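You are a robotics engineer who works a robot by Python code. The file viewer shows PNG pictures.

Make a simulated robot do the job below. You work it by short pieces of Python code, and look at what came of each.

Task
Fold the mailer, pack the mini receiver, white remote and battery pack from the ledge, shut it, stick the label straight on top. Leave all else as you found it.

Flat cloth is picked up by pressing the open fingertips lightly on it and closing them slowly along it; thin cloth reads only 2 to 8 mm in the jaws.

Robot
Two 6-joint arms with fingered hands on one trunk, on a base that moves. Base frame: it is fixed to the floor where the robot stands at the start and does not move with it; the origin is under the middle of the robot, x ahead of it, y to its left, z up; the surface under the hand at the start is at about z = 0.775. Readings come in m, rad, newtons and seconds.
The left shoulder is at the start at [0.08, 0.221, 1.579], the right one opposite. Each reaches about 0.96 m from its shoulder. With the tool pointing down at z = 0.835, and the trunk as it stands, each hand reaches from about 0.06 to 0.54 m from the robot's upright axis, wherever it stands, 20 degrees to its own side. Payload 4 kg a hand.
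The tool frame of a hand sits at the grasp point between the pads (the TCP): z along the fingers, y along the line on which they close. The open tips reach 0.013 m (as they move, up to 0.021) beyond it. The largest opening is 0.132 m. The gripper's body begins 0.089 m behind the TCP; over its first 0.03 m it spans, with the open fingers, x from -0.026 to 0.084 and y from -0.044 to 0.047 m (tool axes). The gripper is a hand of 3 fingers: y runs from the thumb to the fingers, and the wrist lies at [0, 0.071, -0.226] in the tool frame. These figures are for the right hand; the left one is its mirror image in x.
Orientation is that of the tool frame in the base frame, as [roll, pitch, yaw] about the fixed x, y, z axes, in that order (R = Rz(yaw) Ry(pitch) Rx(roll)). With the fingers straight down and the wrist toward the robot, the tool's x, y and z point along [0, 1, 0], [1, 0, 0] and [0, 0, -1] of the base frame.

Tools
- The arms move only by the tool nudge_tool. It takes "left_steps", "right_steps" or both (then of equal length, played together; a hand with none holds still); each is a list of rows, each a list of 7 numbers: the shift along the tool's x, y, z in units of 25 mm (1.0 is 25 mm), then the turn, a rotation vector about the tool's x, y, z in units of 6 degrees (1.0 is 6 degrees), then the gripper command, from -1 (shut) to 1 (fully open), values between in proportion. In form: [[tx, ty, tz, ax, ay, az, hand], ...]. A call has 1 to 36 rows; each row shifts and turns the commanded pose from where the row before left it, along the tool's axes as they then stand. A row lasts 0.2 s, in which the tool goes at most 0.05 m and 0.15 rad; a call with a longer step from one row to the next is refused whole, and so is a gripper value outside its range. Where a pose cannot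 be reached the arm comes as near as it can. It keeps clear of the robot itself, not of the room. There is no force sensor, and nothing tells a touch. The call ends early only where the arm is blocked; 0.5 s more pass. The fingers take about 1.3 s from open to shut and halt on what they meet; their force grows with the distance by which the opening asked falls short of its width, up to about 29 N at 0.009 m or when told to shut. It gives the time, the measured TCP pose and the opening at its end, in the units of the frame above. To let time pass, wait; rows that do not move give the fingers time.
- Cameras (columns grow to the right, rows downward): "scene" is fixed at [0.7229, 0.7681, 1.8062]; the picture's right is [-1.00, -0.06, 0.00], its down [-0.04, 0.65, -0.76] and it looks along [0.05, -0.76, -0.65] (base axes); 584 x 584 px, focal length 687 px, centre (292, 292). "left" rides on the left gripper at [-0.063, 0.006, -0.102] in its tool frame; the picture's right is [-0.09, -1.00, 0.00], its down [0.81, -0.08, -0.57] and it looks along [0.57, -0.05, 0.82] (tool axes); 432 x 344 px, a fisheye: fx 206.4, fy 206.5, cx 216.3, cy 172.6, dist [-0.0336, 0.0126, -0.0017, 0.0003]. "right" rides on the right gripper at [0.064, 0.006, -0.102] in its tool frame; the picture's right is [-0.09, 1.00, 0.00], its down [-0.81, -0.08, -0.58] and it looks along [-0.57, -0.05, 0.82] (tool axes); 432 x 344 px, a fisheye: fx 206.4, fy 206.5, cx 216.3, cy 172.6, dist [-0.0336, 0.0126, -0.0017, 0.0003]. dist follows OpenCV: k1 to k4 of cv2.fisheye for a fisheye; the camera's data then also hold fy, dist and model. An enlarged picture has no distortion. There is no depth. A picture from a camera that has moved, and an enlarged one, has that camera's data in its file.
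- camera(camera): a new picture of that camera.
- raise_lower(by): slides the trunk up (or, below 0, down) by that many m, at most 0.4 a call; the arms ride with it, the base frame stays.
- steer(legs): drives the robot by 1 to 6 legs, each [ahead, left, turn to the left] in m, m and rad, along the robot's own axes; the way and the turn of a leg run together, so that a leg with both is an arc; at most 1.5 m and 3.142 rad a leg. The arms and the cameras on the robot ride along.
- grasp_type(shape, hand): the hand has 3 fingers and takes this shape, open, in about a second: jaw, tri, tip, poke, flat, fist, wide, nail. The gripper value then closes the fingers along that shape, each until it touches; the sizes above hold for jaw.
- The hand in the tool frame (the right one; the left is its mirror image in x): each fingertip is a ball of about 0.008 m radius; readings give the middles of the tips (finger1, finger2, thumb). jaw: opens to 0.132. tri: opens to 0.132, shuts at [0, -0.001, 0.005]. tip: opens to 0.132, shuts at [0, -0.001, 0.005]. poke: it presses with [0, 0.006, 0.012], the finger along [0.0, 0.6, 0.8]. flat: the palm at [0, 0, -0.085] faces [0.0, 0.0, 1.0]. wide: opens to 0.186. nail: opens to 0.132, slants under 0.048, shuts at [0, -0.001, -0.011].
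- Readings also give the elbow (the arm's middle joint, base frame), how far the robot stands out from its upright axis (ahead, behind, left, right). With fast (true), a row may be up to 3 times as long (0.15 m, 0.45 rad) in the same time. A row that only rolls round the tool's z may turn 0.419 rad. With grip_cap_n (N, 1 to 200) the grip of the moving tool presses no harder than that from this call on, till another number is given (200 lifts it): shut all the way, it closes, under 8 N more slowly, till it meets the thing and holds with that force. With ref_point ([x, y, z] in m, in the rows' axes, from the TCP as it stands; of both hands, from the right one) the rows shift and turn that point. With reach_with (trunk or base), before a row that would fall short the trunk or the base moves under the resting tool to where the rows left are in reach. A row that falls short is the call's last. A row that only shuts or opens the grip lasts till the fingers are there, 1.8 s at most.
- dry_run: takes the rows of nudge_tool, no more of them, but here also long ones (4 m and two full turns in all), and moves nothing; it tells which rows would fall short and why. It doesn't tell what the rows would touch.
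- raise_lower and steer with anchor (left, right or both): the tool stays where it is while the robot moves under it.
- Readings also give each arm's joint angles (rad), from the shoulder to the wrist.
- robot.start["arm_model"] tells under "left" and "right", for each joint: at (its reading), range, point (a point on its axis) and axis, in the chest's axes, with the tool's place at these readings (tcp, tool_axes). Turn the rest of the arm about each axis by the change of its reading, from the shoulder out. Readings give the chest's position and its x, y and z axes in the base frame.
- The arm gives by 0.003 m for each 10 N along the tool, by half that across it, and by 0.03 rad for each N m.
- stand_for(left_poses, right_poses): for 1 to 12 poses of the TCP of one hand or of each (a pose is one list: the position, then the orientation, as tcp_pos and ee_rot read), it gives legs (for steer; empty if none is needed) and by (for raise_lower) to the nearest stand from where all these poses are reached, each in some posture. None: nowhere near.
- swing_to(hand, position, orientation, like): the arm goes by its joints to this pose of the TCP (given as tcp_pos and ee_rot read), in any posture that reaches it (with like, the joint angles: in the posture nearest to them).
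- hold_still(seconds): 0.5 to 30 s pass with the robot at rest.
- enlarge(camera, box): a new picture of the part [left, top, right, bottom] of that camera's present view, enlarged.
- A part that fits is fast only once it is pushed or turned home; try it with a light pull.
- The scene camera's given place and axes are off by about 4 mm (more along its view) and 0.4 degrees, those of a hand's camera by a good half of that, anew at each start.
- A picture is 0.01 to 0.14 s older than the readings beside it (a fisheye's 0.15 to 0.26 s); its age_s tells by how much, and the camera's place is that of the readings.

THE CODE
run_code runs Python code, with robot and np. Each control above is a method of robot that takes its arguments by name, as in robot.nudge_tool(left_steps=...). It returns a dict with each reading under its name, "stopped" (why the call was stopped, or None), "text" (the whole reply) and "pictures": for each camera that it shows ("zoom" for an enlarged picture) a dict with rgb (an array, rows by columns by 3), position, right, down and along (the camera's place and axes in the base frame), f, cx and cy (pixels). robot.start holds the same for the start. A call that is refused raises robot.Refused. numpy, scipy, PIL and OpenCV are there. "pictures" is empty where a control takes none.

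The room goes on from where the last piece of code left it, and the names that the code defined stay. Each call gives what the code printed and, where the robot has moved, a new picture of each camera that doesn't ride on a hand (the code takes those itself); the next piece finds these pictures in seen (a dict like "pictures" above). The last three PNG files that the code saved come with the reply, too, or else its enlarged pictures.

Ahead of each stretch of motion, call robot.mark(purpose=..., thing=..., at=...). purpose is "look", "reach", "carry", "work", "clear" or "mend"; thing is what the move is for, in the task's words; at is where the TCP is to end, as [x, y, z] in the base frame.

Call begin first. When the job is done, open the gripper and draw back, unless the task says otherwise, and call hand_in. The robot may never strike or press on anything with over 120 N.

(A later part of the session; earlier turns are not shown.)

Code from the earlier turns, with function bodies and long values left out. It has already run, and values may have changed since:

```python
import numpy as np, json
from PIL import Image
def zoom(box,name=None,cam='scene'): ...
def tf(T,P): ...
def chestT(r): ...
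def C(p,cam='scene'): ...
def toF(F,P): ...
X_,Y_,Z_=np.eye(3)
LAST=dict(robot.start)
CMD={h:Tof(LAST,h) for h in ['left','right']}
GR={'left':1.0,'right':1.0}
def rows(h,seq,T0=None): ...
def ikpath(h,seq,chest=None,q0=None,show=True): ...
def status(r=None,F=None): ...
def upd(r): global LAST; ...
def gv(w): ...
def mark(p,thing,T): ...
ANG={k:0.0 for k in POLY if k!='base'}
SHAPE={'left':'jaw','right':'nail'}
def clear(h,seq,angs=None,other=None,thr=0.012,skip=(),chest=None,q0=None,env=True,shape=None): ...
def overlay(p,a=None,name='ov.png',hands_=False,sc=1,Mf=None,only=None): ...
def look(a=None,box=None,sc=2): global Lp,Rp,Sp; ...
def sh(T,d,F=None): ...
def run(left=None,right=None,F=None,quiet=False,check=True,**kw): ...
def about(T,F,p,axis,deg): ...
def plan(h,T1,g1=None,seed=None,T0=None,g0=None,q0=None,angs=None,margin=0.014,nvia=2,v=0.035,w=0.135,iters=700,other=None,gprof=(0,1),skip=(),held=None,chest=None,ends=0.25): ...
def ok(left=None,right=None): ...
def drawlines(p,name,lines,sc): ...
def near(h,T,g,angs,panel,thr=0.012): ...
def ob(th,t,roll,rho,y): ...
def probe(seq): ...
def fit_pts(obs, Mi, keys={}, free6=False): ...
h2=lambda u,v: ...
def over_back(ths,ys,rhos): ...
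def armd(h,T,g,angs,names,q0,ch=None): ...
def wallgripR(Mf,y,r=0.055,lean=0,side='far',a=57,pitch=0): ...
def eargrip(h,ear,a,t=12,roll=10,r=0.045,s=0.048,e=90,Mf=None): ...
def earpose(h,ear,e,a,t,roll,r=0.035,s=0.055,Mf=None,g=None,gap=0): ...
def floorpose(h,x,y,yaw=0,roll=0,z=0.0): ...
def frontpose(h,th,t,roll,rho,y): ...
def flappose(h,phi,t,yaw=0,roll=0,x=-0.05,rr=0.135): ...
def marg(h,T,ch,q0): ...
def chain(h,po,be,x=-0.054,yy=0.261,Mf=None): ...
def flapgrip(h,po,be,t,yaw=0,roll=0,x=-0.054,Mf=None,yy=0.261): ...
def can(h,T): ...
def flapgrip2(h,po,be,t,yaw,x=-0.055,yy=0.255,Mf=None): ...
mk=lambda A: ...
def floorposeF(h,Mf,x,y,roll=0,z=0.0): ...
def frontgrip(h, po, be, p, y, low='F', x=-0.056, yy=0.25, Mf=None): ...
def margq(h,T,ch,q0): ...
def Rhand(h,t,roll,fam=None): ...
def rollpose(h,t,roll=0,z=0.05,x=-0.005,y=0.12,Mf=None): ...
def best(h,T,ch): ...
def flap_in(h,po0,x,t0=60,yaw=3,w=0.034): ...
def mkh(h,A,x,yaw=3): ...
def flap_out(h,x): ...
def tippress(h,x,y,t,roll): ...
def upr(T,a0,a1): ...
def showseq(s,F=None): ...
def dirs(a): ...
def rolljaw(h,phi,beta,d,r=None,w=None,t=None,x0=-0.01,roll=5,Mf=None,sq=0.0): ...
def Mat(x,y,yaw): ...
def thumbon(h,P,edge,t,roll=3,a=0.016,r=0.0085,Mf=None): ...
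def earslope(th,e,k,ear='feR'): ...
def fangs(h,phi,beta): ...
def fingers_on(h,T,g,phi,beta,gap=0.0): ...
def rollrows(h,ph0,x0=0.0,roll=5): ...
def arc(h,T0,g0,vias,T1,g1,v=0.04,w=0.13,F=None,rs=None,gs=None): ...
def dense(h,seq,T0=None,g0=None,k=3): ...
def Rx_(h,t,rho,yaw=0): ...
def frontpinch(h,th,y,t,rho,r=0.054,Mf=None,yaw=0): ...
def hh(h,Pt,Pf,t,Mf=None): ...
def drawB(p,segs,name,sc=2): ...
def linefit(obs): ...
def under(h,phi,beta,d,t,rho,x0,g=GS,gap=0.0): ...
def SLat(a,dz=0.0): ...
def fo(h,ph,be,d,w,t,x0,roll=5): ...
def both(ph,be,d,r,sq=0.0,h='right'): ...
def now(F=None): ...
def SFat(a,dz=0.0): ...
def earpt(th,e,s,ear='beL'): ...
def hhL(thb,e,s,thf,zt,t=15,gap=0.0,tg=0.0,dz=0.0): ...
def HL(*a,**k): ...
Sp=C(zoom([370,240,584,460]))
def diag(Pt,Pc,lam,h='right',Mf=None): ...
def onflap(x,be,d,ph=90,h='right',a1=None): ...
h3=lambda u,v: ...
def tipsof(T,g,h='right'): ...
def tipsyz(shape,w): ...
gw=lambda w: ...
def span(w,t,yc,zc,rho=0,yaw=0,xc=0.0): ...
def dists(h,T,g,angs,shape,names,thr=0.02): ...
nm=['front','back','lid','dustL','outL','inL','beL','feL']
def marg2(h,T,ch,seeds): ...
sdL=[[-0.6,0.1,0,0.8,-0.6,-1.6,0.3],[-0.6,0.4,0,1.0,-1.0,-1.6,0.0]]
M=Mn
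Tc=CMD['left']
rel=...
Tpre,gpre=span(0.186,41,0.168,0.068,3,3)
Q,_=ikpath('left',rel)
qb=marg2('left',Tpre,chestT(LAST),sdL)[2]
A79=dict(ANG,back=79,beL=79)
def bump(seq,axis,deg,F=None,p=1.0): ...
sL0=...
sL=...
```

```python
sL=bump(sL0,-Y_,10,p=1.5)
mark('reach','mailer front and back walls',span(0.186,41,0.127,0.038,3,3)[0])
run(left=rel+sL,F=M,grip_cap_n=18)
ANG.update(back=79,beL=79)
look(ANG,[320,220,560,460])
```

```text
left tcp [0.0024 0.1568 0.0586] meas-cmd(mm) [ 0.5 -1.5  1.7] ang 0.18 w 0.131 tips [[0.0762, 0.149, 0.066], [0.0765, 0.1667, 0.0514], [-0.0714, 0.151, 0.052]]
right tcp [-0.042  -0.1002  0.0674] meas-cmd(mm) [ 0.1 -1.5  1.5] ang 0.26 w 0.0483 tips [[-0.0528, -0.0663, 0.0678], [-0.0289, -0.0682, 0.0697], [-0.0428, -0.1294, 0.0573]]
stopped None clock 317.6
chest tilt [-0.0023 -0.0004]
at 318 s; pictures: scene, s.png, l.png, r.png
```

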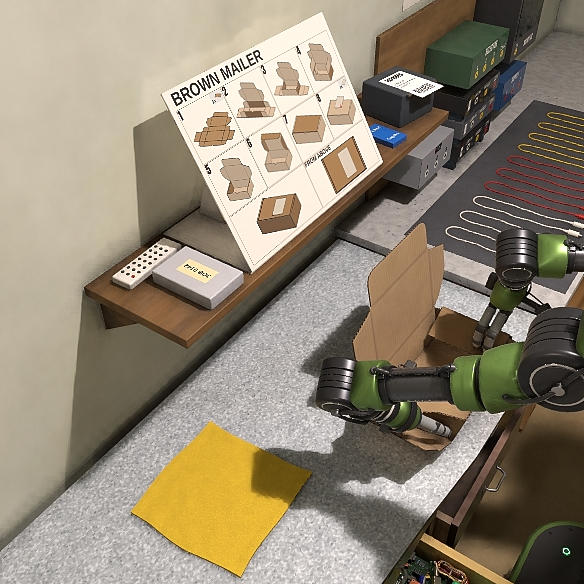

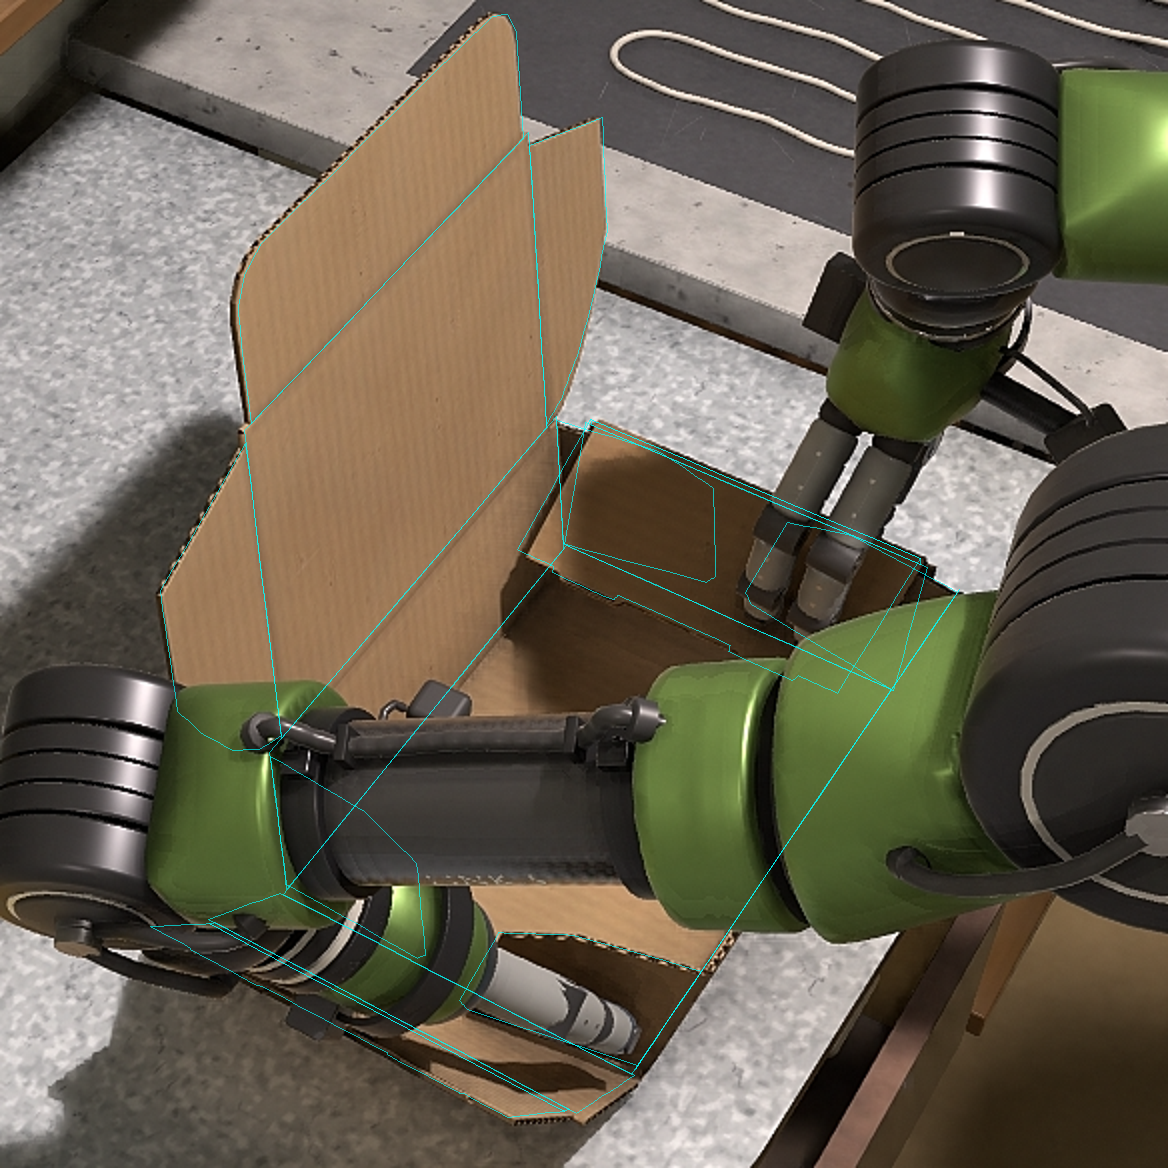

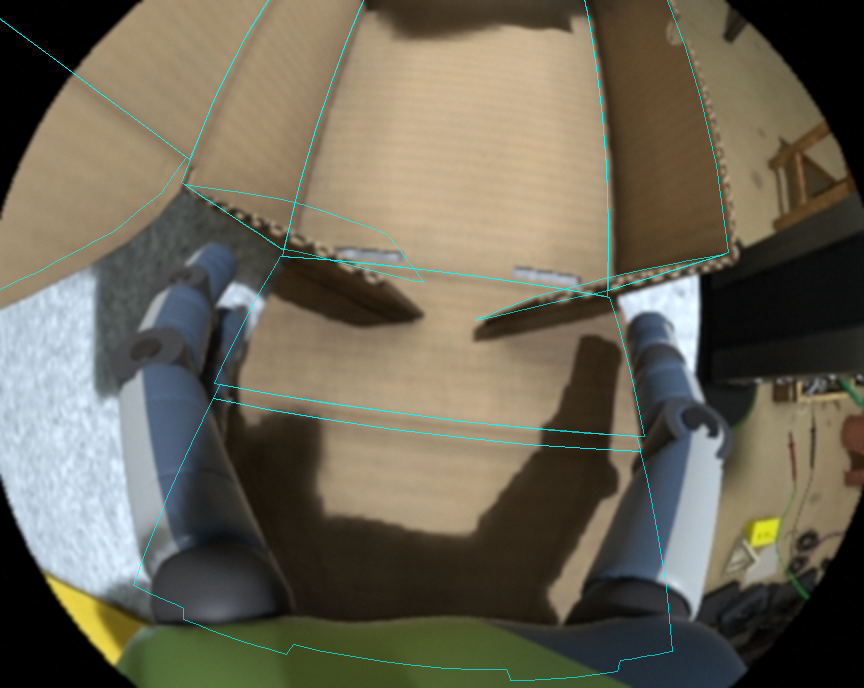

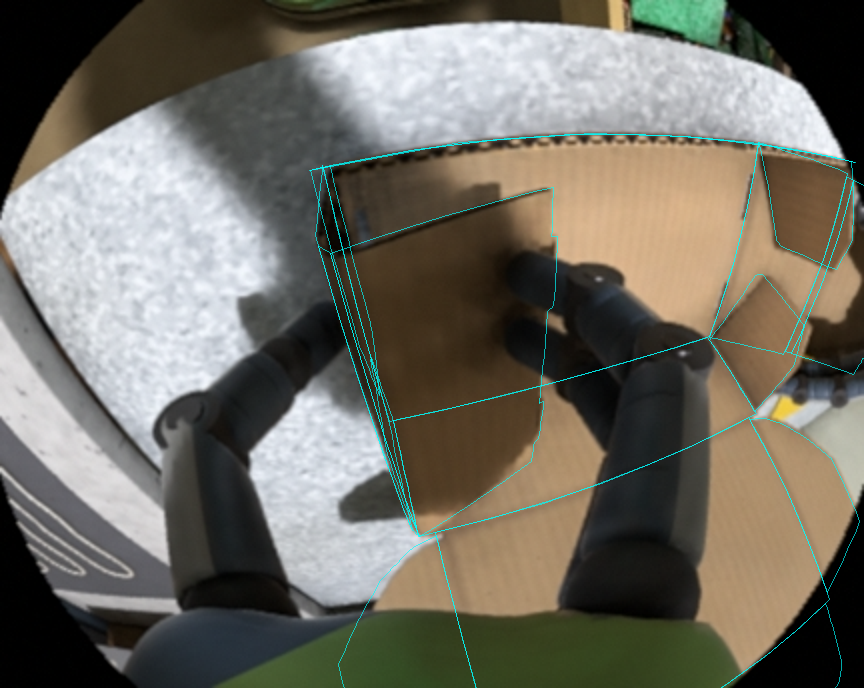

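```python
r=upd(robot.grasp_type(shape='wide',hand='left'));SHAPE['left']='wide';GR['left']=1.0
status(F=M);print(r['left_fingertips'])
look(ANG,[320,220,560,460])
im=np.clip(255*(Lp['rgb']/255.)**0.7,0,255).astype(np.uint8);Image.fromarray(im).resize((1296,1032),Image.BICUBIC).save('l.png')
im=np.clip(255*(Rp['rgb']/255.)**0.55,0,255).astype(np.uint8);Image.fromarray(im).resize((1296,1032),Image.BICUBIC).save('r.png')
```

```text
left tcp [0.0025 0.1565 0.0584] meas-cmd(mm) [ 0.7 -1.9  1.5] ang 0.16 w 0.1831 tips [[0.1031, 0.1608, 0.0806], [0.1032, 0.179, 0.0658], [-0.0985, 0.1599, 0.0622]]
right tcp [-0.0422 -0.1002  0.0674] meas-cmd(mm) [-0.1 -1.4  1.5] ang 0.26 w 0.0483 tips [[-0.053, -0.0662, 0.0678], [-0.0291, -0.0682, 0.0697], [-0.043, -0.1294, 0.0573]]
stopped None clock 318.5
[[-0.0115, 0.1018, -0.012], [0.0119, 0.102, -0.0128], [0.0004, -0.1003, -0.0127]]
at 318 s; pictures: scene, s.png, l.png, r.png
```

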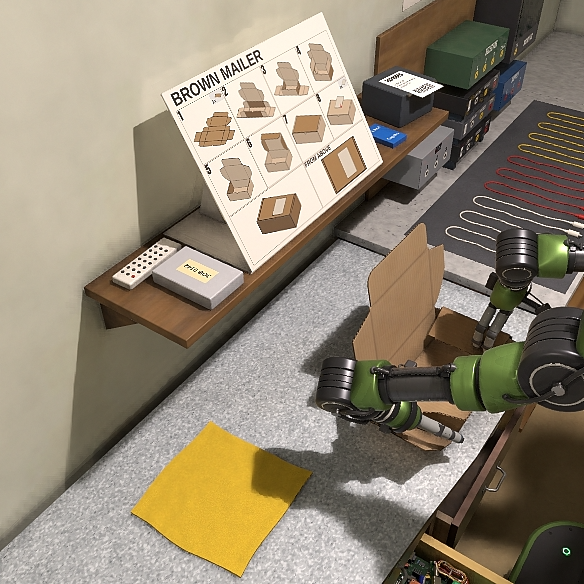

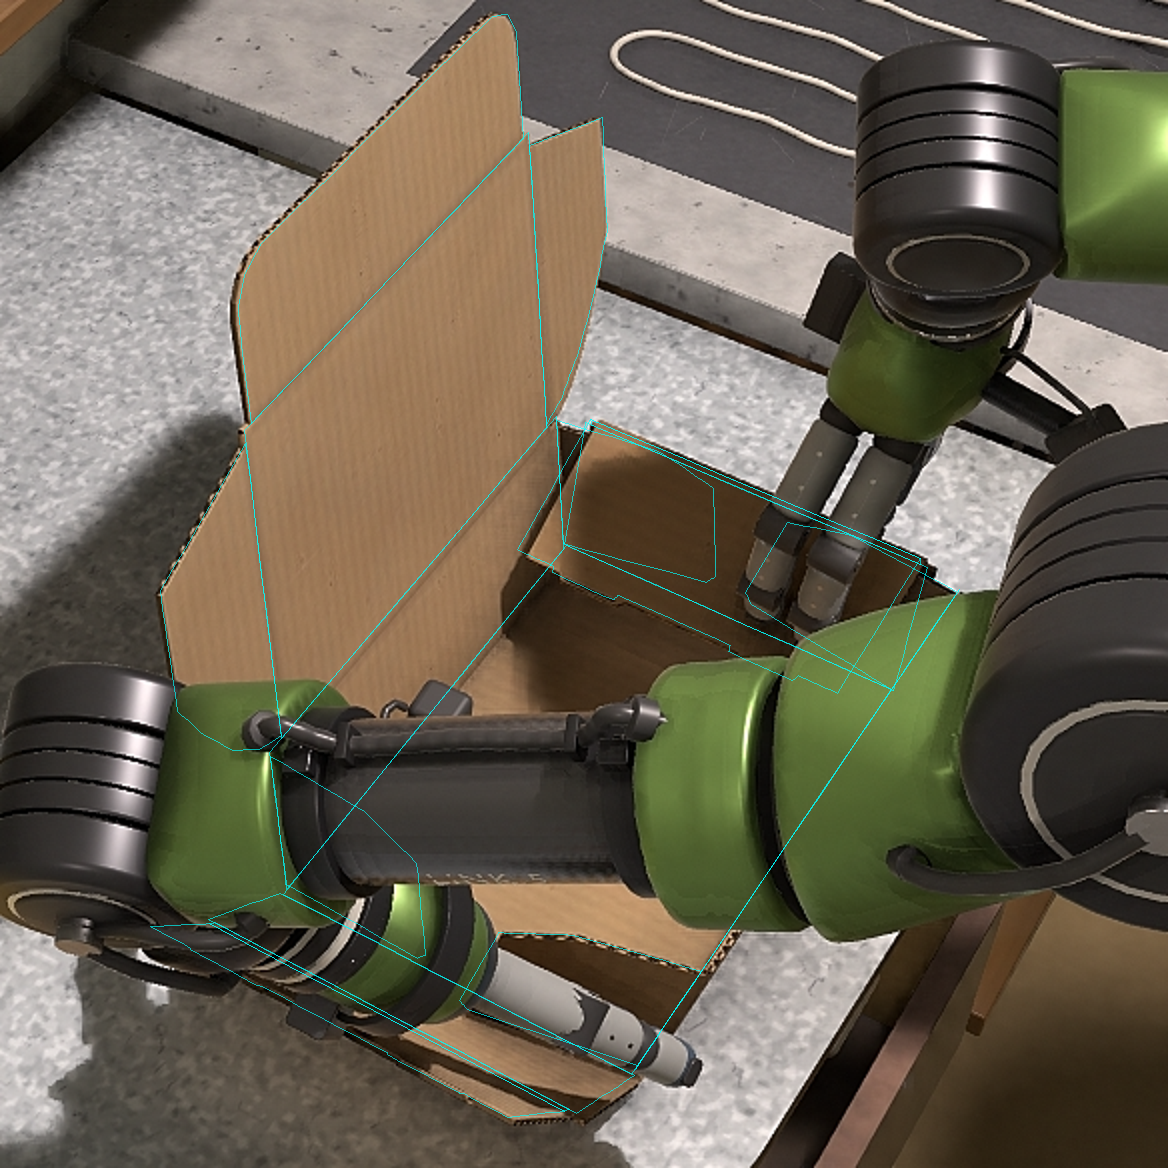

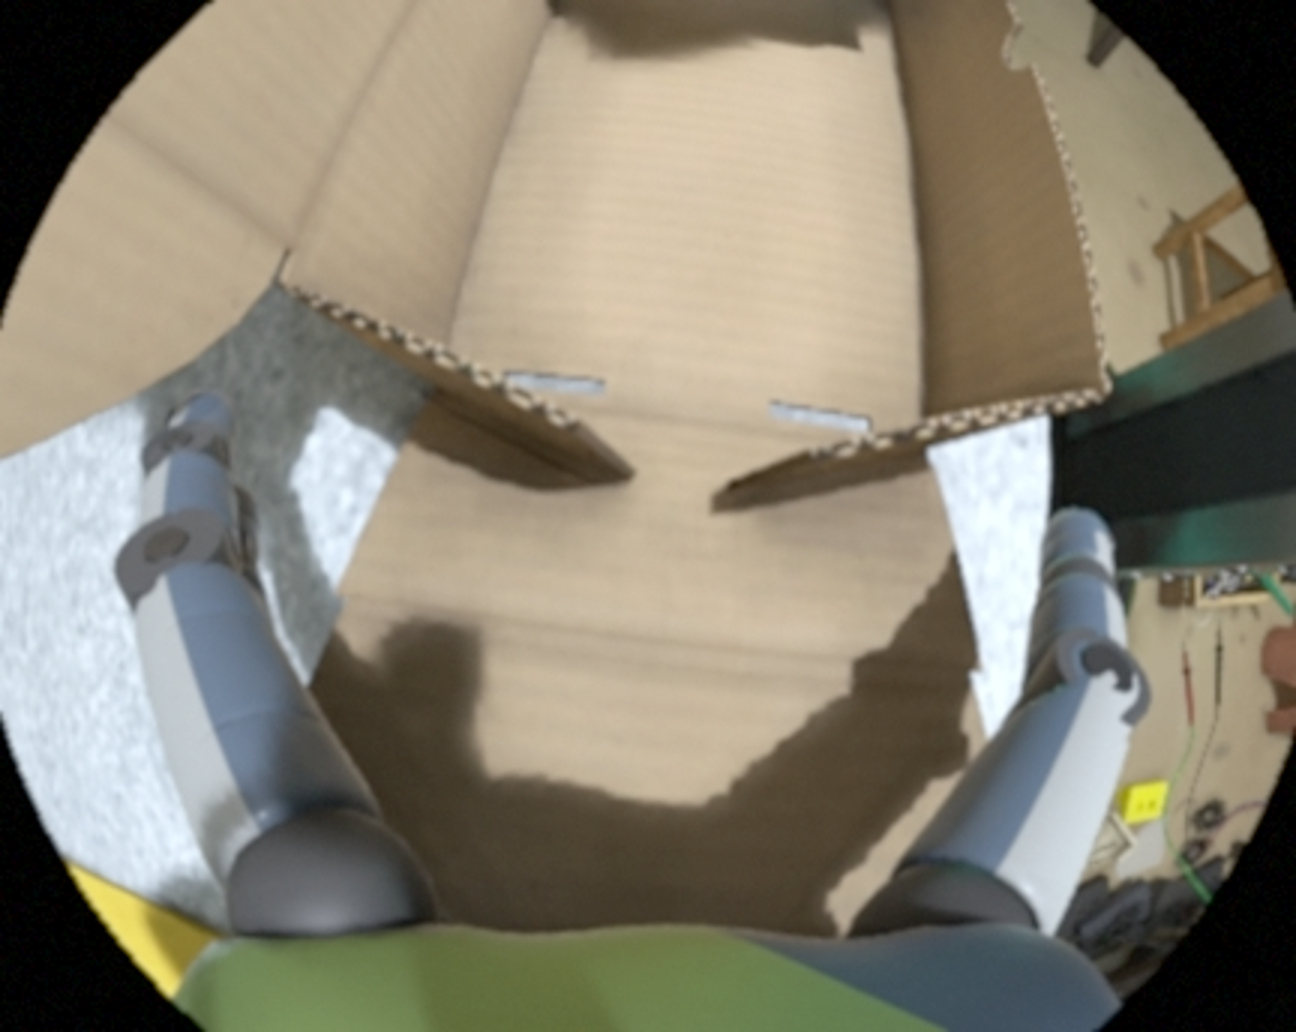

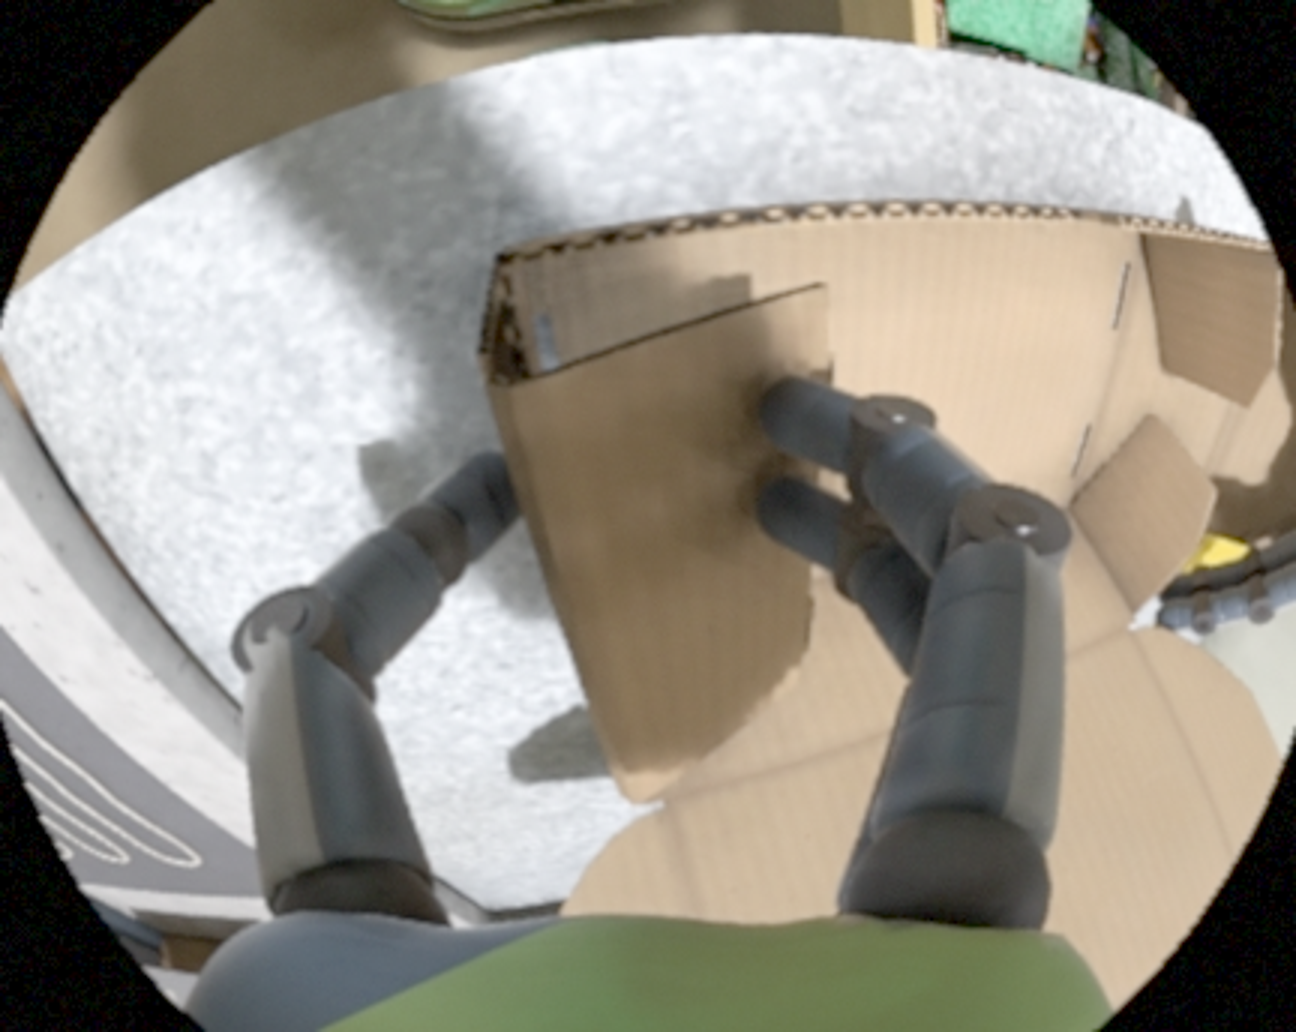

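```python
obs=[(Sp,'dustL',(0.27,0.1765),h2(161,594)),(Sp,'dustR',(0.27,-0.1765),h2(602,119)),(Sp,'lid',(0.2985,0.1125),h2(243,430)),(Sp,'lid',(0.2985,-0.1125),h2(526,134)),
 (Sp,'feL',(-0.1475,0.1215),h2(710,972)),(Sp,'feL',(-0.132,0.1935),h2(499,934)),(Sp,'inL',(-0.072,0.275),h2(514,1121)),(Sp,'outL',(-0.0775,0.198),h2(586,1120)),
 (Sp,'inR',(0.072,-0.275),h2(525,555)),(Sp,'inR',(0.0745,-0.2045),h2(595,424)),
 (Lp,'beL',(0.1475,0.1215,0),h3(283,285)),(Lp,'feL',(-0.1475,0.1215,0),h3(1106,387)),(Lp,'beL',(0.132,0.1935,0),h3(632,475)),(Lp,'beL',(0.1445,0.169,0),h3(570,422)),(Lp,'feL',(-0.132,0.1935,0),h3(714,502)),(Lp,'feL',(-0.1445,0.169,0),h3(806,457)),
 (Lp,'outL',(-0.0775,0.1245),h3(928,452)),(Lp,'outL',(-0.0775,0.198),h3(975,672)),(Lp,'outL',(0.0775,0.198),h3(338,598)),
 (Rp,'front',(-0.1495,-0.1215,0),h3(503,260)),(Rp,'inR',(-0.0745,-0.2045),h3(515,383)),(Rp,'inR',(-0.072,-0.275),h3(823,286)),(Rp,'outR',(-0.0775,-0.198),h3(481,352)),(Rp,'base',(0.075,0.120),h3(1068,512))]
Mn,an=fit_pts(obs,M,{k:ANG[k] for k in ['front','back','feL','beL','outL','outR','spR','inR']},False)
print(toF(M,Mn[:3,3]));M=Mn;ANG.update(an)
status(F=M)
overlay(dict(Lp,rgb=np.clip(255*(Lp['rgb']/255.)**0.7,0,255).astype(np.uint8)),ANG,'l.png',sc=3)
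for yc,zc in ((0.155,0.057),(0.142,0.047),(0.132,0.041),(0.126,0.038)):
    T,g=span(0.186,41,yc,zc,3,3);print(yc,zc,dists('left',T,g,ANG,'wide',nm,0.010),'%.2f(J%d)'%marg2('left',T,chestT(LAST),sdL)[:2])
    ft,tt=tipsyz('wide',0.186);print('    ',toF(M,tf(T,[[-0.012,*ft],[0.012,*ft],[0,*tt]])).round(3).tolist())
for w,wa in ((0.175,82),(0.165,86),(0.158,90),(0.15,90)):
    T,g=span(w,41,0.124,0.038,3,3);print(w,wa,dists('left',T,g,dict(ANG,front=wa,back=wa),'wide',nm,0.006),'%.2f(J%d)'%marg2('left',T,chestT(LAST),sdL)[:2])
```

```text
res [[0.5, 4.5], [-1.5, 2.2], [1.0, 5.7], [0.2, 2.9], [-6.1, 0.4], [-3.0, 8.9], [0.5, 2.0], [-2.2, -0.2], [-2.9, -0.2], [-2.0, -0.4], [-1.5, 4.4], [-5.3, 2.7], [-29.3, -0.4], [-51.0, -10.0], [30.6, -0.9], [46.0, -1.9], [-1.2, 1.0], [1.3, -1.6], [-3.3, -1.1], [-2.5, 1.0], [-6.4, -3.7], [0.2, -4.1], [0.1, -1.5], [0.5, -3.9]] (array([-0.0521, -0.1315, -0.0005]), np.float64(-0.82)) [0. 0. 0.] {'front': np.float64(79.4), 'back': np.float64(78.8), 'feL': np.float64(64.0), 'beL': np.float64(63.2), 'outL': np.float64(35.0), 'outR': np.float64(87.3), 'spR': np.float64(37.5), 'inR': np.float64(76.3)}
[-0.0016  0.0041  0.    ]
left tcp [0.0053 0.1524 0.0584] meas-cmd(mm) [ 0.6 -1.9  1.5] ang 0.16 w 0.1831 tips [[0.106, 0.1559, 0.0806], [0.1062, 0.1741, 0.0658], [-0.0956, 0.1567, 0.0622]]
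right tcp [-0.0414 -0.1039  0.0674] meas-cmd(mm) [-0.1 -1.4  1.5] ang 0.26 w 0.0483 tips [[-0.052, -0.0699, 0.0678], [-0.0281, -0.072, 0.0697], [-0.0425, -0.1331, 0.0573]]
stopped None clock 318.5
0.155 0.057 {'f2B-dustL': 10} 0.15(J6)
     [[0.102, 0.151, 0.07], [0.101, 0.169, 0.054], [-0.101, 0.149, 0.051]]
0.142 0.047 {'strap-inL': 5, 'f2B-dustL': 9} 0.21(J6)
     [[0.102, 0.138, 0.06], [0.101, 0.156, 0.044], [-0.101, 0.136, 0.041]]
0.132 0.041 {'strap-inL': -4, 'f2B-beL': 3, 'ftipB-back': 5, 'ftipB-beL': 5, 'f1B-beL': 6, 'f2B-back': 6, 'f2B-dustL': 8, 't2-feL': 8, 'ttip-front': 8, 'ttip-feL': 8, 'ftipB-dustL': 9, 't2-front': 9} 0.22(J4)
     [[0.102, 0.128, 0.054], [0.101, 0.146, 0.038], [-0.101, 0.126, 0.035]]
0.126 0.038 {'strap-inL': -5, 'f2B-beL': -2, 'f1B-beL': 0, 'f2B-back': 0, 'ftipB-back': 0, 'ftipB-beL': 0, 't2-front': 3, 't2-feL': 3, 'ttip-front': 4, 'ttip-feL': 4, 'f2B-dustL': 8, 'ftipB-dustL': 9} 0.18(J4)
     [[0.102, 0.122, 0.051], [0.101, 0.14, 0.035], [-0.101, 0.12, 0.032]]
0.175 82 {'f2B-beL': -3, 'ftipB-back': -3, 'ftipB-beL': -3, 'strap-inL': -2, 'f2B-back': -1, 't2-front': 1, 't2-feL': 1, 'ttip-front': 1, 'ttip-feL': 1, 'f1B-beL': 2} 0.25(J6)
0.165 86 {'f2B-beL': -3, 'ftipB-back': -3, 'ftipB-beL': -3, 'f2B-back': -1, 'strap-inL': 0, 'ttip-front': 1, 'ttip-feL': 1, 't2-front': 2, 't2-feL': 2, 'f1B-beL': 6} 0.23(J6)
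0.158 90 {'f2B-beL': -3, 'ftipB-back': -2, 'ftipB-beL': -2, 'f2B-back': -1, 'ttip-front': 1, 'ttip-feL': 1, 'strap-inL': 2, 't2-front': 3, 't2-feL': 3, 'f2B-dustL': 5} 0.21(J6)
0.15 90 {'ftipB-back': -5, 'ftipB-beL': -5, 'f2B-beL': -4, 'ttip-front': -2, 'ttip-feL': -2, 'f2B-back': 0, 't2-front': 2, 't2-feL': 2, 'strap-inL': 4} 0.20(J6)
at 318 s; pictures: l.png
```

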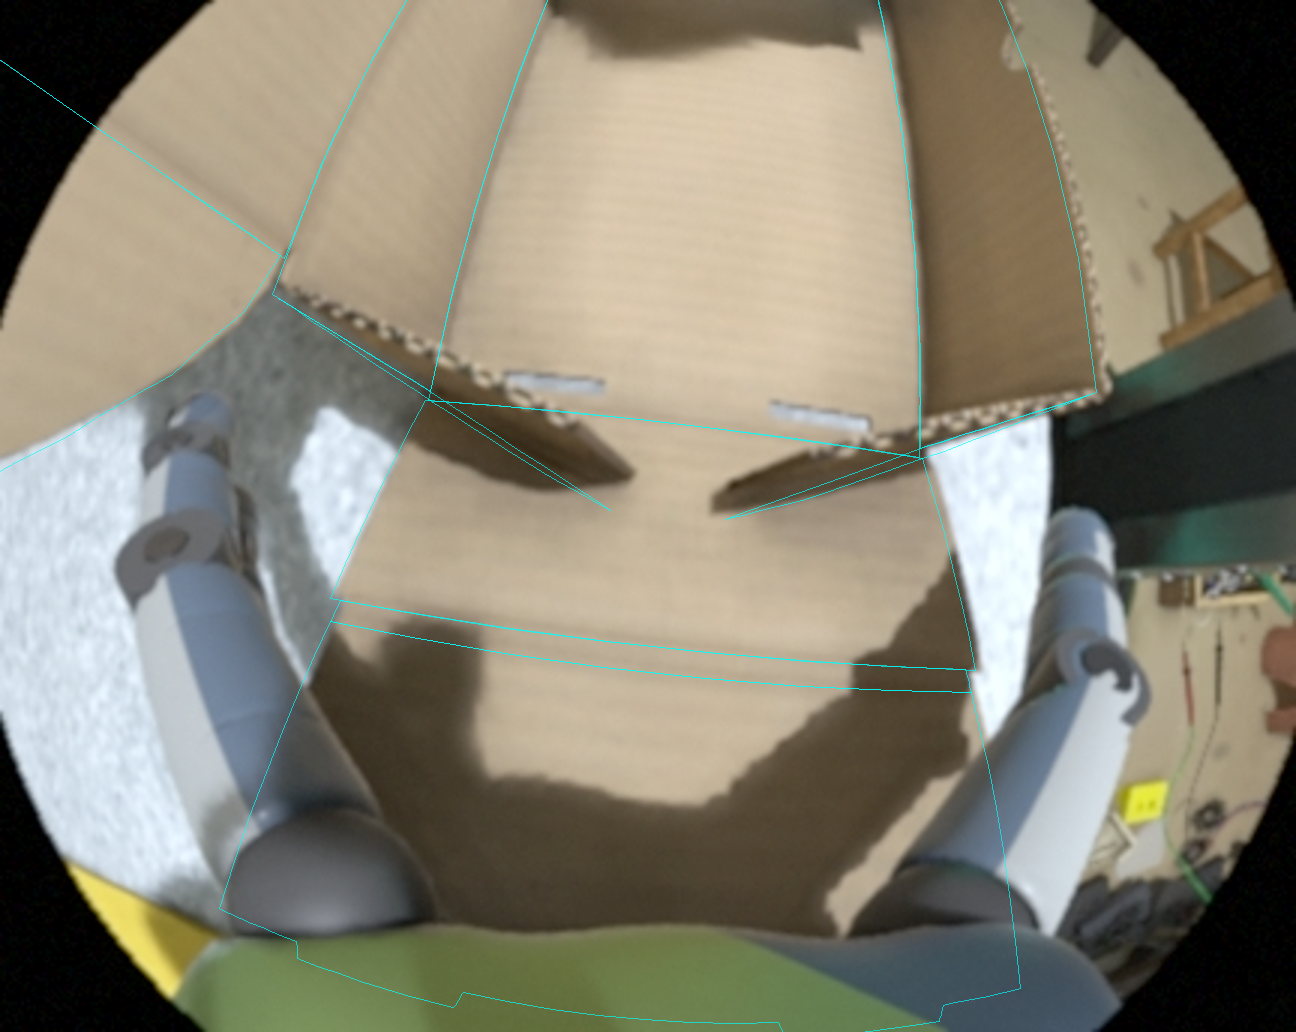

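```python
obs[12]=(Lp,'beL',(0.084,0.1935,0),h3(632,475));obs[13]=(Lp,'beL',(0.132,0.1935,0),h3(570,422));obs[14]=(Lp,'feL',(-0.084,0.1935,0),h3(714,502));obs[15]=(Lp,'feL',(-0.132,0.1935,0),h3(806,457))
Mn,an=fit_pts(obs,M,{k:ANG[k] for k in ['front','back','feL','beL','outL','outR','spR','inR']},False)
print(toF(M,Mn[:3,3]));M=Mn;ANG.update(an)
status(F=M)
overlay(dict(Lp,rgb=np.clip(255*(Lp['rgb']/255.)**0.7,0,255).astype(np.uint8)),ANG,'l.png',sc=3)
def spanc(w,yc=0.124,zc=0.039,t=41):
    T,g=span(w,t,yc,zc,3,1.5,xc=0.0005);return sh(T,[-0.0005,0.002,-0.0015],M),g
for w,wa,yc in ((0.186,78.5,0.142),(0.186,78.5,0.132),(0.186,78.5,0.126),(0.175,82,0.124),(0.165,86,0.123),(0.158,90,0.122),(0.15,90,0.121)):
    T,g=span(w,41,yc,0.039+(yc-0.124)*0.5,3,1.5,xc=0.0005);print(w,wa,yc,dists('left',T,g,dict(ANG,front=wa,back=wa,beL=ANG['beL']+wa-78,feL=ANG['feL']+wa-78),'wide',nm,0.006),'%.2f(J%d)'%marg2('left',T,chestT(LAST),sdL)[:2])
```

```text
res [[0.6, 3.1], [-2.1, 1.0], [0.8, 4.3], [-0.5, 1.7], [-3.5, 0.0], [0.6, 0.6], [0.3, 3.3], [-1.8, -0.4], [-3.5, -0.2], [-2.6, -0.5], [-1.3, 2.6], [-4.4, 0.9], [-1.5, -0.7], [-0.7, -0.2], [2.1, -4.0], [-0.3, 0.4], [-1.3, -0.7], [0.8, -3.1], [-2.7, -2.2], [-6.4, -0.4], [-6.1, -2.9], [0.2, -3.6], [0.2, -0.6], [-0.1, -3.6]] (array([-0.0518, -0.133 , -0.0005]), np.float64(-0.74)) [ 0. -0. -0.] {'front': np.float64(78.2), 'back': np.float64(78.6), 'feL': np.float64(68.9), 'beL': np.float64(70.4), 'outL': np.float64(34.2), 'outR': np.float64(88.4), 'spR': np.float64(37.5), 'inR': np.float64(75.2)}
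[ 0.0003 -0.0015  0.    ]
left tcp [0.0052 0.1539 0.0584] meas-cmd(mm) [ 0.6 -1.9  1.5] ang 0.16 w 0.1831 tips [[0.1059, 0.1572, 0.0806], [0.1061, 0.1754, 0.0658], [-0.0957, 0.1583, 0.0622]]
right tcp [-0.0419 -0.1024  0.0674] meas-cmd(mm) [-0.1 -1.4  1.5] ang 0.26 w 0.0483 tips [[-0.0524, -0.0683, 0.0678], [-0.0285, -0.0705, 0.0697], [-0.043, -0.1315, 0.0573]]
stopped None clock 318.5
0.186 78.5 0.142 {} 0.22(J6)
0.186 78.5 0.132 {'strap-inL': 0, 'f2B-beL': 2, 'ftipB-back': 2, 'ftipB-beL': 2, 'f2B-back': 4, 'f2B-dustL': 5} 0.20(J4)
0.186 78.5 0.126 {'f2B-beL': -3, 'ftipB-beL': -3, 'f2B-back': -2, 'ftipB-back': -2, 'strap-inL': -1, 'f1B-beL': 4, 'f2B-dustL': 5, 't2-front': 5, 't2-feL': 5, 'ttip-front': 5, 'ttip-feL': 5} 0.15(J4)
0.175 82 0.124 {'f2B-beL': -5, 'f2B-back': -4, 'ftipB-back': -4, 'ftipB-beL': -4, 'strap-inL': 0, 'ttip-front': 2, 'ttip-feL': 2, 't2-front': 3, 't2-feL': 3, 'f2B-dustL': 6} 0.21(J4)
0.165 86 0.123 {'f2B-beL': -5, 'ftipB-back': -5, 'ftipB-beL': -5, 'f2B-back': -4, 'ttip-front': 1, 'ttip-feL': 1, 't2-front': 3, 't2-feL': 3, 'strap-inL': 3, 'f2B-dustL': 5} 0.23(J6)
0.158 90 0.122 {'f2B-back': -5, 'f2B-beL': -5, 'ftipB-back': -5, 'ftipB-beL': -5, 'ttip-front': 0, 'ttip-feL': 0, 't2-front': 2, 'f2B-dustL': 3, 't2-feL': 3, 'strap-inL': 4} 0.22(J6)
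0.15 90 0.121 {'ftipB-back': -8, 'ftipB-beL': -7, 'f2B-beL': -6, 'f2B-back': -5, 'ttip-front': -3, 'ttip-feL': -3, 't2-front': 1, 't2-feL': 1, 'ftipA-back': 5, 'ftipA-beL': 5, 'f2B-dustL': 5, 'strap-inL': 5} 0.21(J6)
at 318 s; pictures: l.png
```

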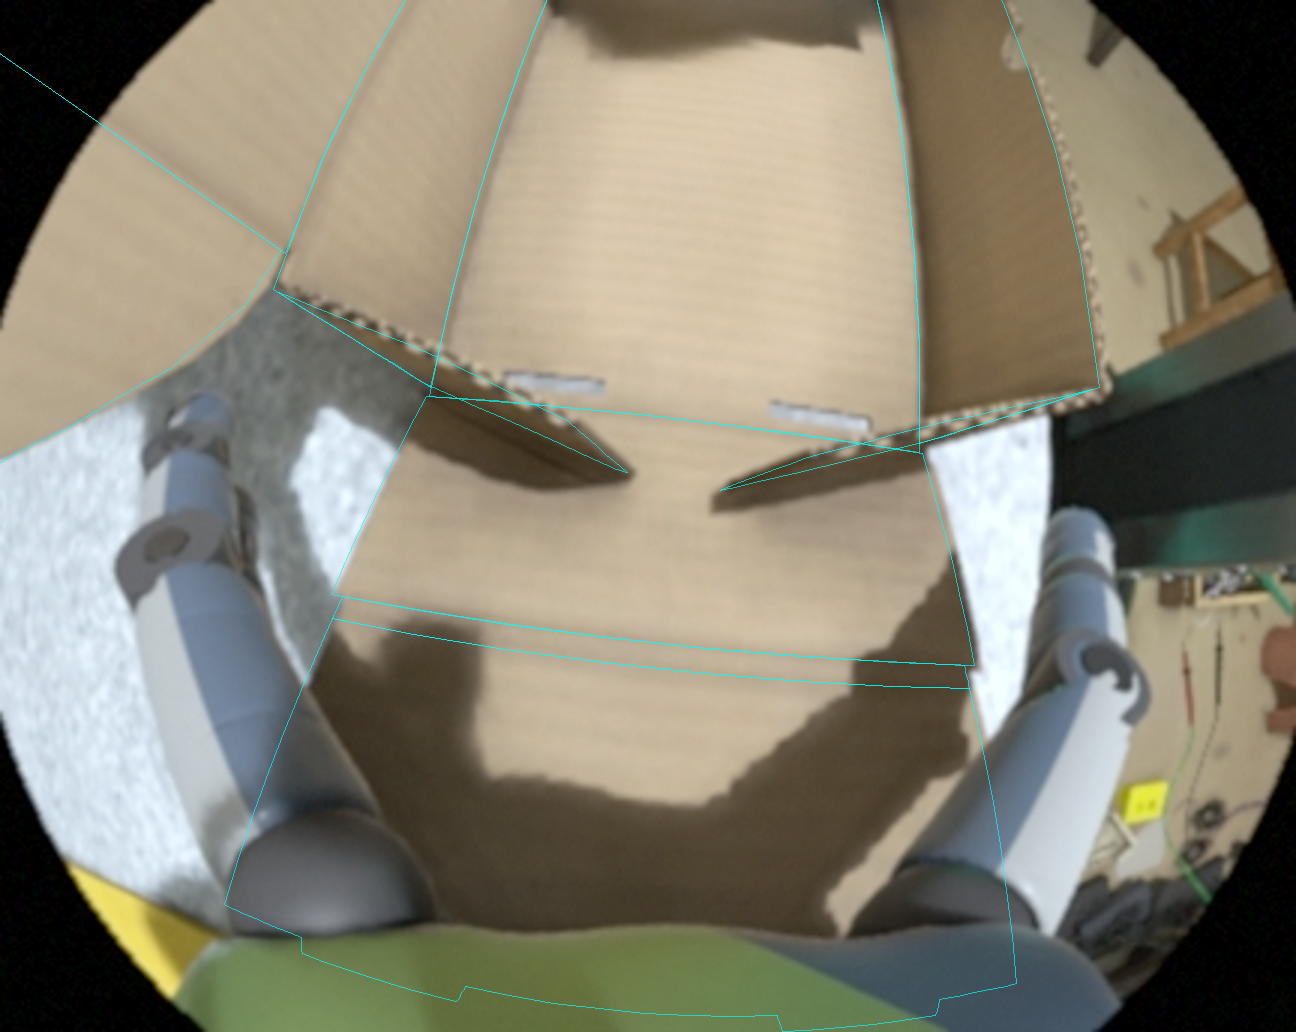

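```python
def spanc(w,yc,zc):
    T,g=span(w,41,yc,zc,2.5,3.5,xc=0.002);return sh(T,[-0.0005,0.002,-0.0015],M),g
W=[(0.186,0.155,0.058),(0.186,0.141,0.048),(0.186,0.131,0.043),(0.184,0.126,0.041),(0.180,0.1245,0.041),(0.176,0.124,0.041),(0.172,0.1235,0.041),(0.168,0.123,0.041),(0.164,0.1225,0.041),(0.160,0.122,0.041),(0.156,0.122,0.041)]
s=[spanc(*w) for w in W]
s[3]=(s[3][0],1.0)
for (w,yc,zc),wa in zip(W[2::2],(78.5,80,83,86,90)):
    T,g=span(w,41,yc,zc,2.5,3.5,xc=0.002);print(w,wa,yc,dists('left',T,g,dict(ANG,front=wa,back=wa,beL=ANG['beL']+wa-78,feL=ANG['feL']+wa-78),'wide',nm,0.005))
ikpath('left',s)
if ok(s):
    mark('work','mailer front and back walls',s[-1][0])
    run(left=s,F=M,grip_cap_n=15)
    r=upd(robot.hold_still(seconds=0.5));status(F=M);print(r['left_fingertips'])
    ANG.update(front=88,back=88,beL=78,feL=78)
    look(ANG,[320,220,560,460])
```

```text
0.186 78.5 0.131 {'strap-inL': 0, 'ttip-front': 4, 'ttip-feL': 4, 'f2B-beL': 5}
0.18 80 0.1245 {'f2B-back': -1, 'f2B-beL': -1, 'ftipB-back': -1, 'ftipB-beL': -1, 'ttip-front': -1, 'ttip-feL': -1, 't2-front': 0, 't2-feL': 0, 'strap-inL': 1, 'f2B-dustL': 5}
0.172 83 0.1235 {'f2B-beL': -2, 'ftipB-back': -2, 'ftipB-beL': -2, 'ttip-front': -2, 'ttip-feL': -2, 'f2B-back': -1, 't2-front': 0, 't2-feL': 0, 'strap-inL': 3, 'f2B-dustL': 4}
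0.164 86 0.1225 {'ftipB-back': -3, 'ftipB-beL': -3, 'ttip-front': -3, 'ttip-feL': -3, 'f2B-back': -2, 'f2B-beL': -2, 't2-front': -1, 't2-feL': -1, 'f2B-dustL': 4}
0.156 90 0.122 {'f2B-back': -3, 'f2B-beL': -3, 'ttip-front': -3, 'ttip-feL': -3, 'ftipB-back': -2, 'ftipB-beL': -2, 't2-front': -1, 't2-feL': -1, 'f2B-dustL': 2}
left 11 rows; max err 0.0000 margins [1.69 1.61 0.18 2.37 0.16 2.52] maxstep 0.10 q_end [ 0.13  0.46  0.    0.55  0.49 -1.8  -0.45]
['every row is in reach']
left tcp [0.0034 0.1202 0.039 ] meas-cmd(mm) [ 1.  -2.4  1.1] ang 0.23 w 0.1277 tips [[0.074, 0.1116, 0.045], [0.0707, 0.1292, 0.0297], [-0.0655, 0.1119, 0.0318]]
right tcp [-0.043  -0.1025  0.0674] meas-cmd(mm) [-1.2 -1.5  1.5] ang 0.26 w 0.049 tips [[-0.0537, -0.0669, 0.0681], [-0.0296, -0.0706, 0.0697], [-0.0441, -0.1316, 0.0573]]
stopped None clock 321.3
chest tilt [-0.0021 -0.0003]
left tcp [0.0021 0.1204 0.038 ] meas-cmd(mm) [-0.3 -2.2  0.1] ang 0.19 w 0.1268 tips [[0.0772, 0.1116, 0.045], [0.0751, 0.1303, 0.0294], [-0.072, 0.1134, 0.033]]
right tcp [-0.0428 -0.102   0.0673] meas-cmd(mm) [-1.  -1.1  1.4] ang 0.20 w 0.0482 tips [[-0.0535, -0.0664, 0.068], [-0.0294, -0.0701, 0.0696], [-0.0439, -0.1312, 0.0572]]
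stopped None clock 321.8
[[-0.0126, 0.0747, 0.0057], [0.0118, 0.073, 0.0051], [-0.0007, -0.0745, 0.0031]]
at 322 s; pictures: scene, s.png, l.png, r.png
```

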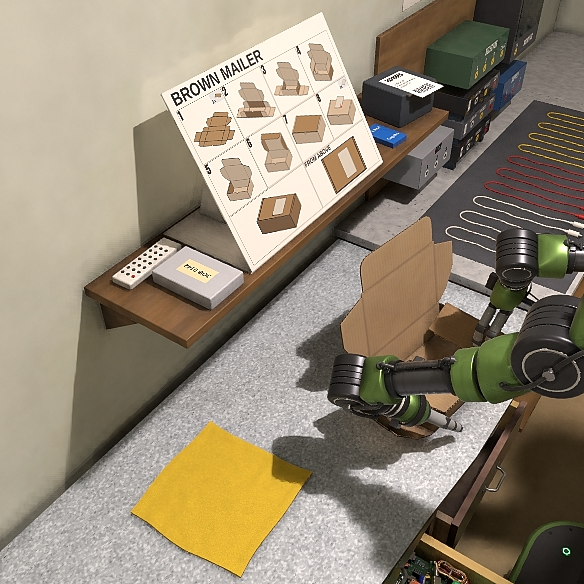

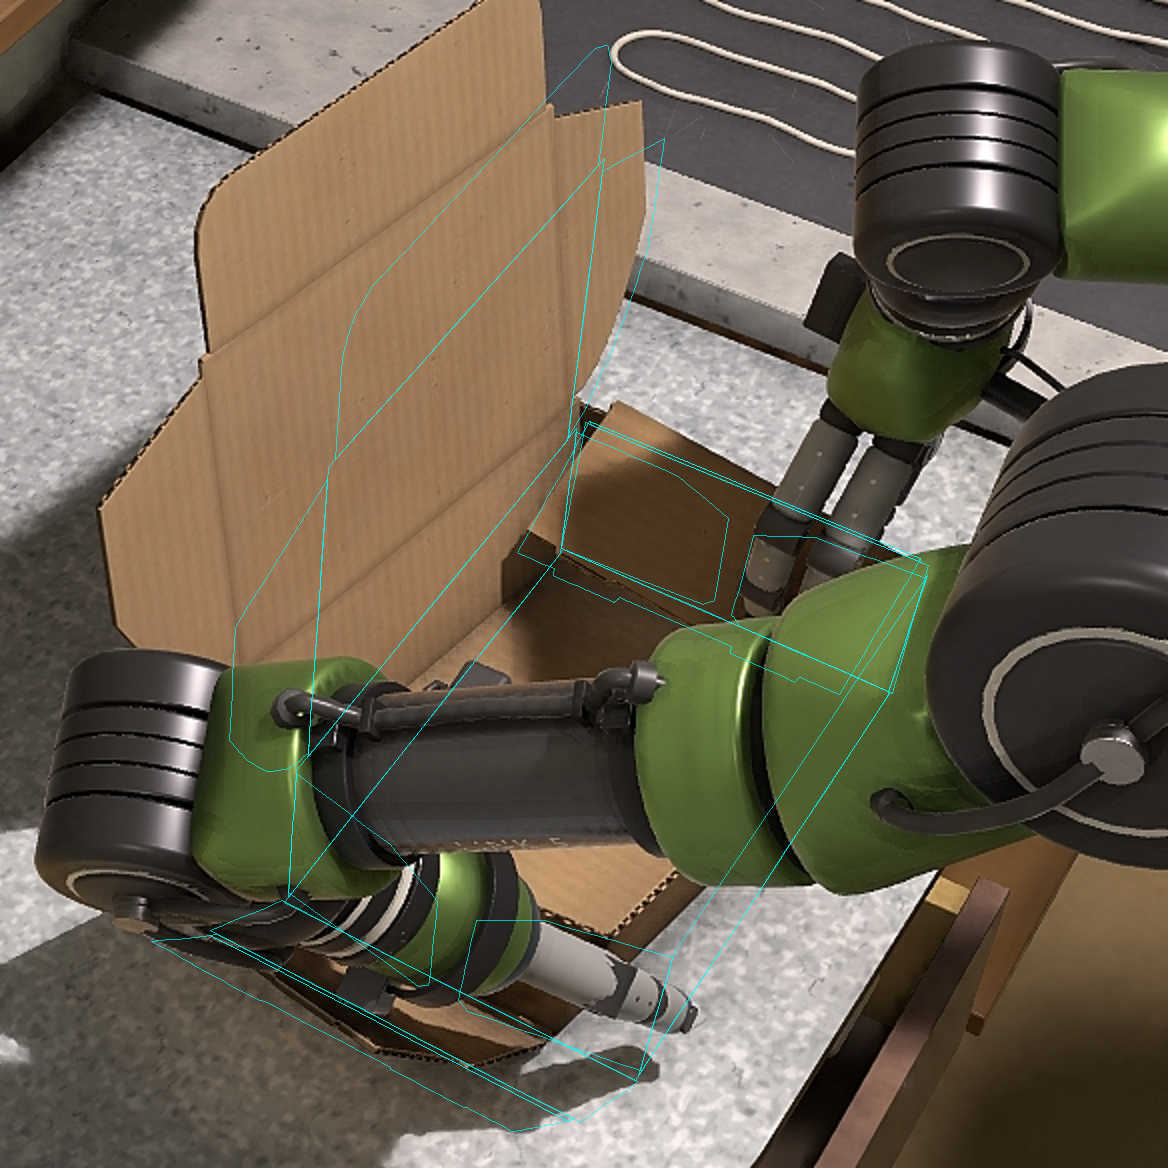

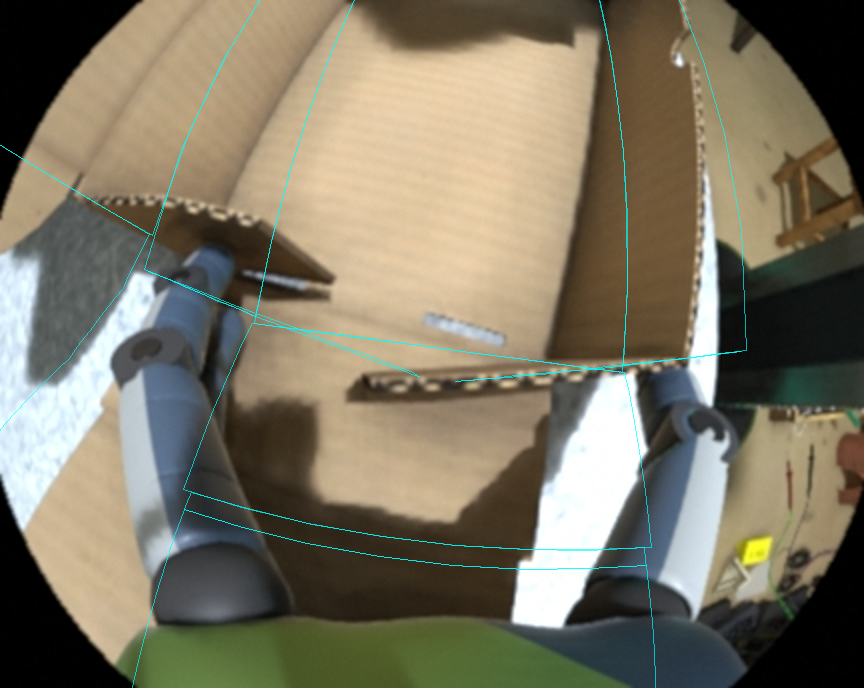

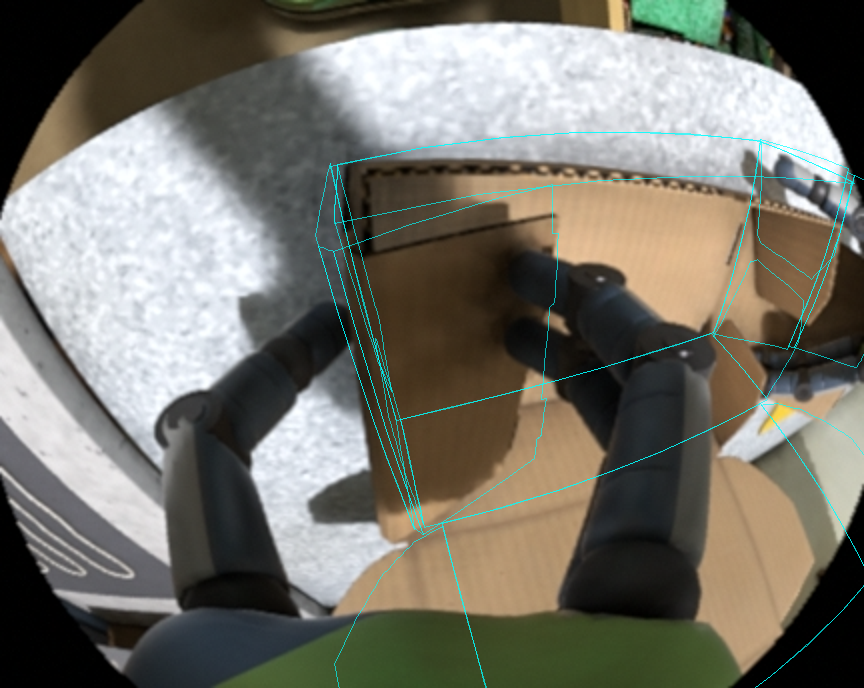

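```python
Sp=C(zoom([300,195,560,455]));Image.fromarray(Sp['rgb']).resize((1168,1168),Image.BICUBIC).save('s.png')
im=np.clip(255*(Lp['rgb']/255.)**0.7,0,255).astype(np.uint8);Image.fromarray(im).resize((1296,1032),Image.BICUBIC).save('l.png')
im=np.clip(255*(Rp['rgb']/255.)**0.55,0,255).astype(np.uint8);Image.fromarray(im).resize((1296,1032),Image.BICUBIC).save('r.png')
```

```text
at 322 s; pictures: s.png, l.png, r.png
```

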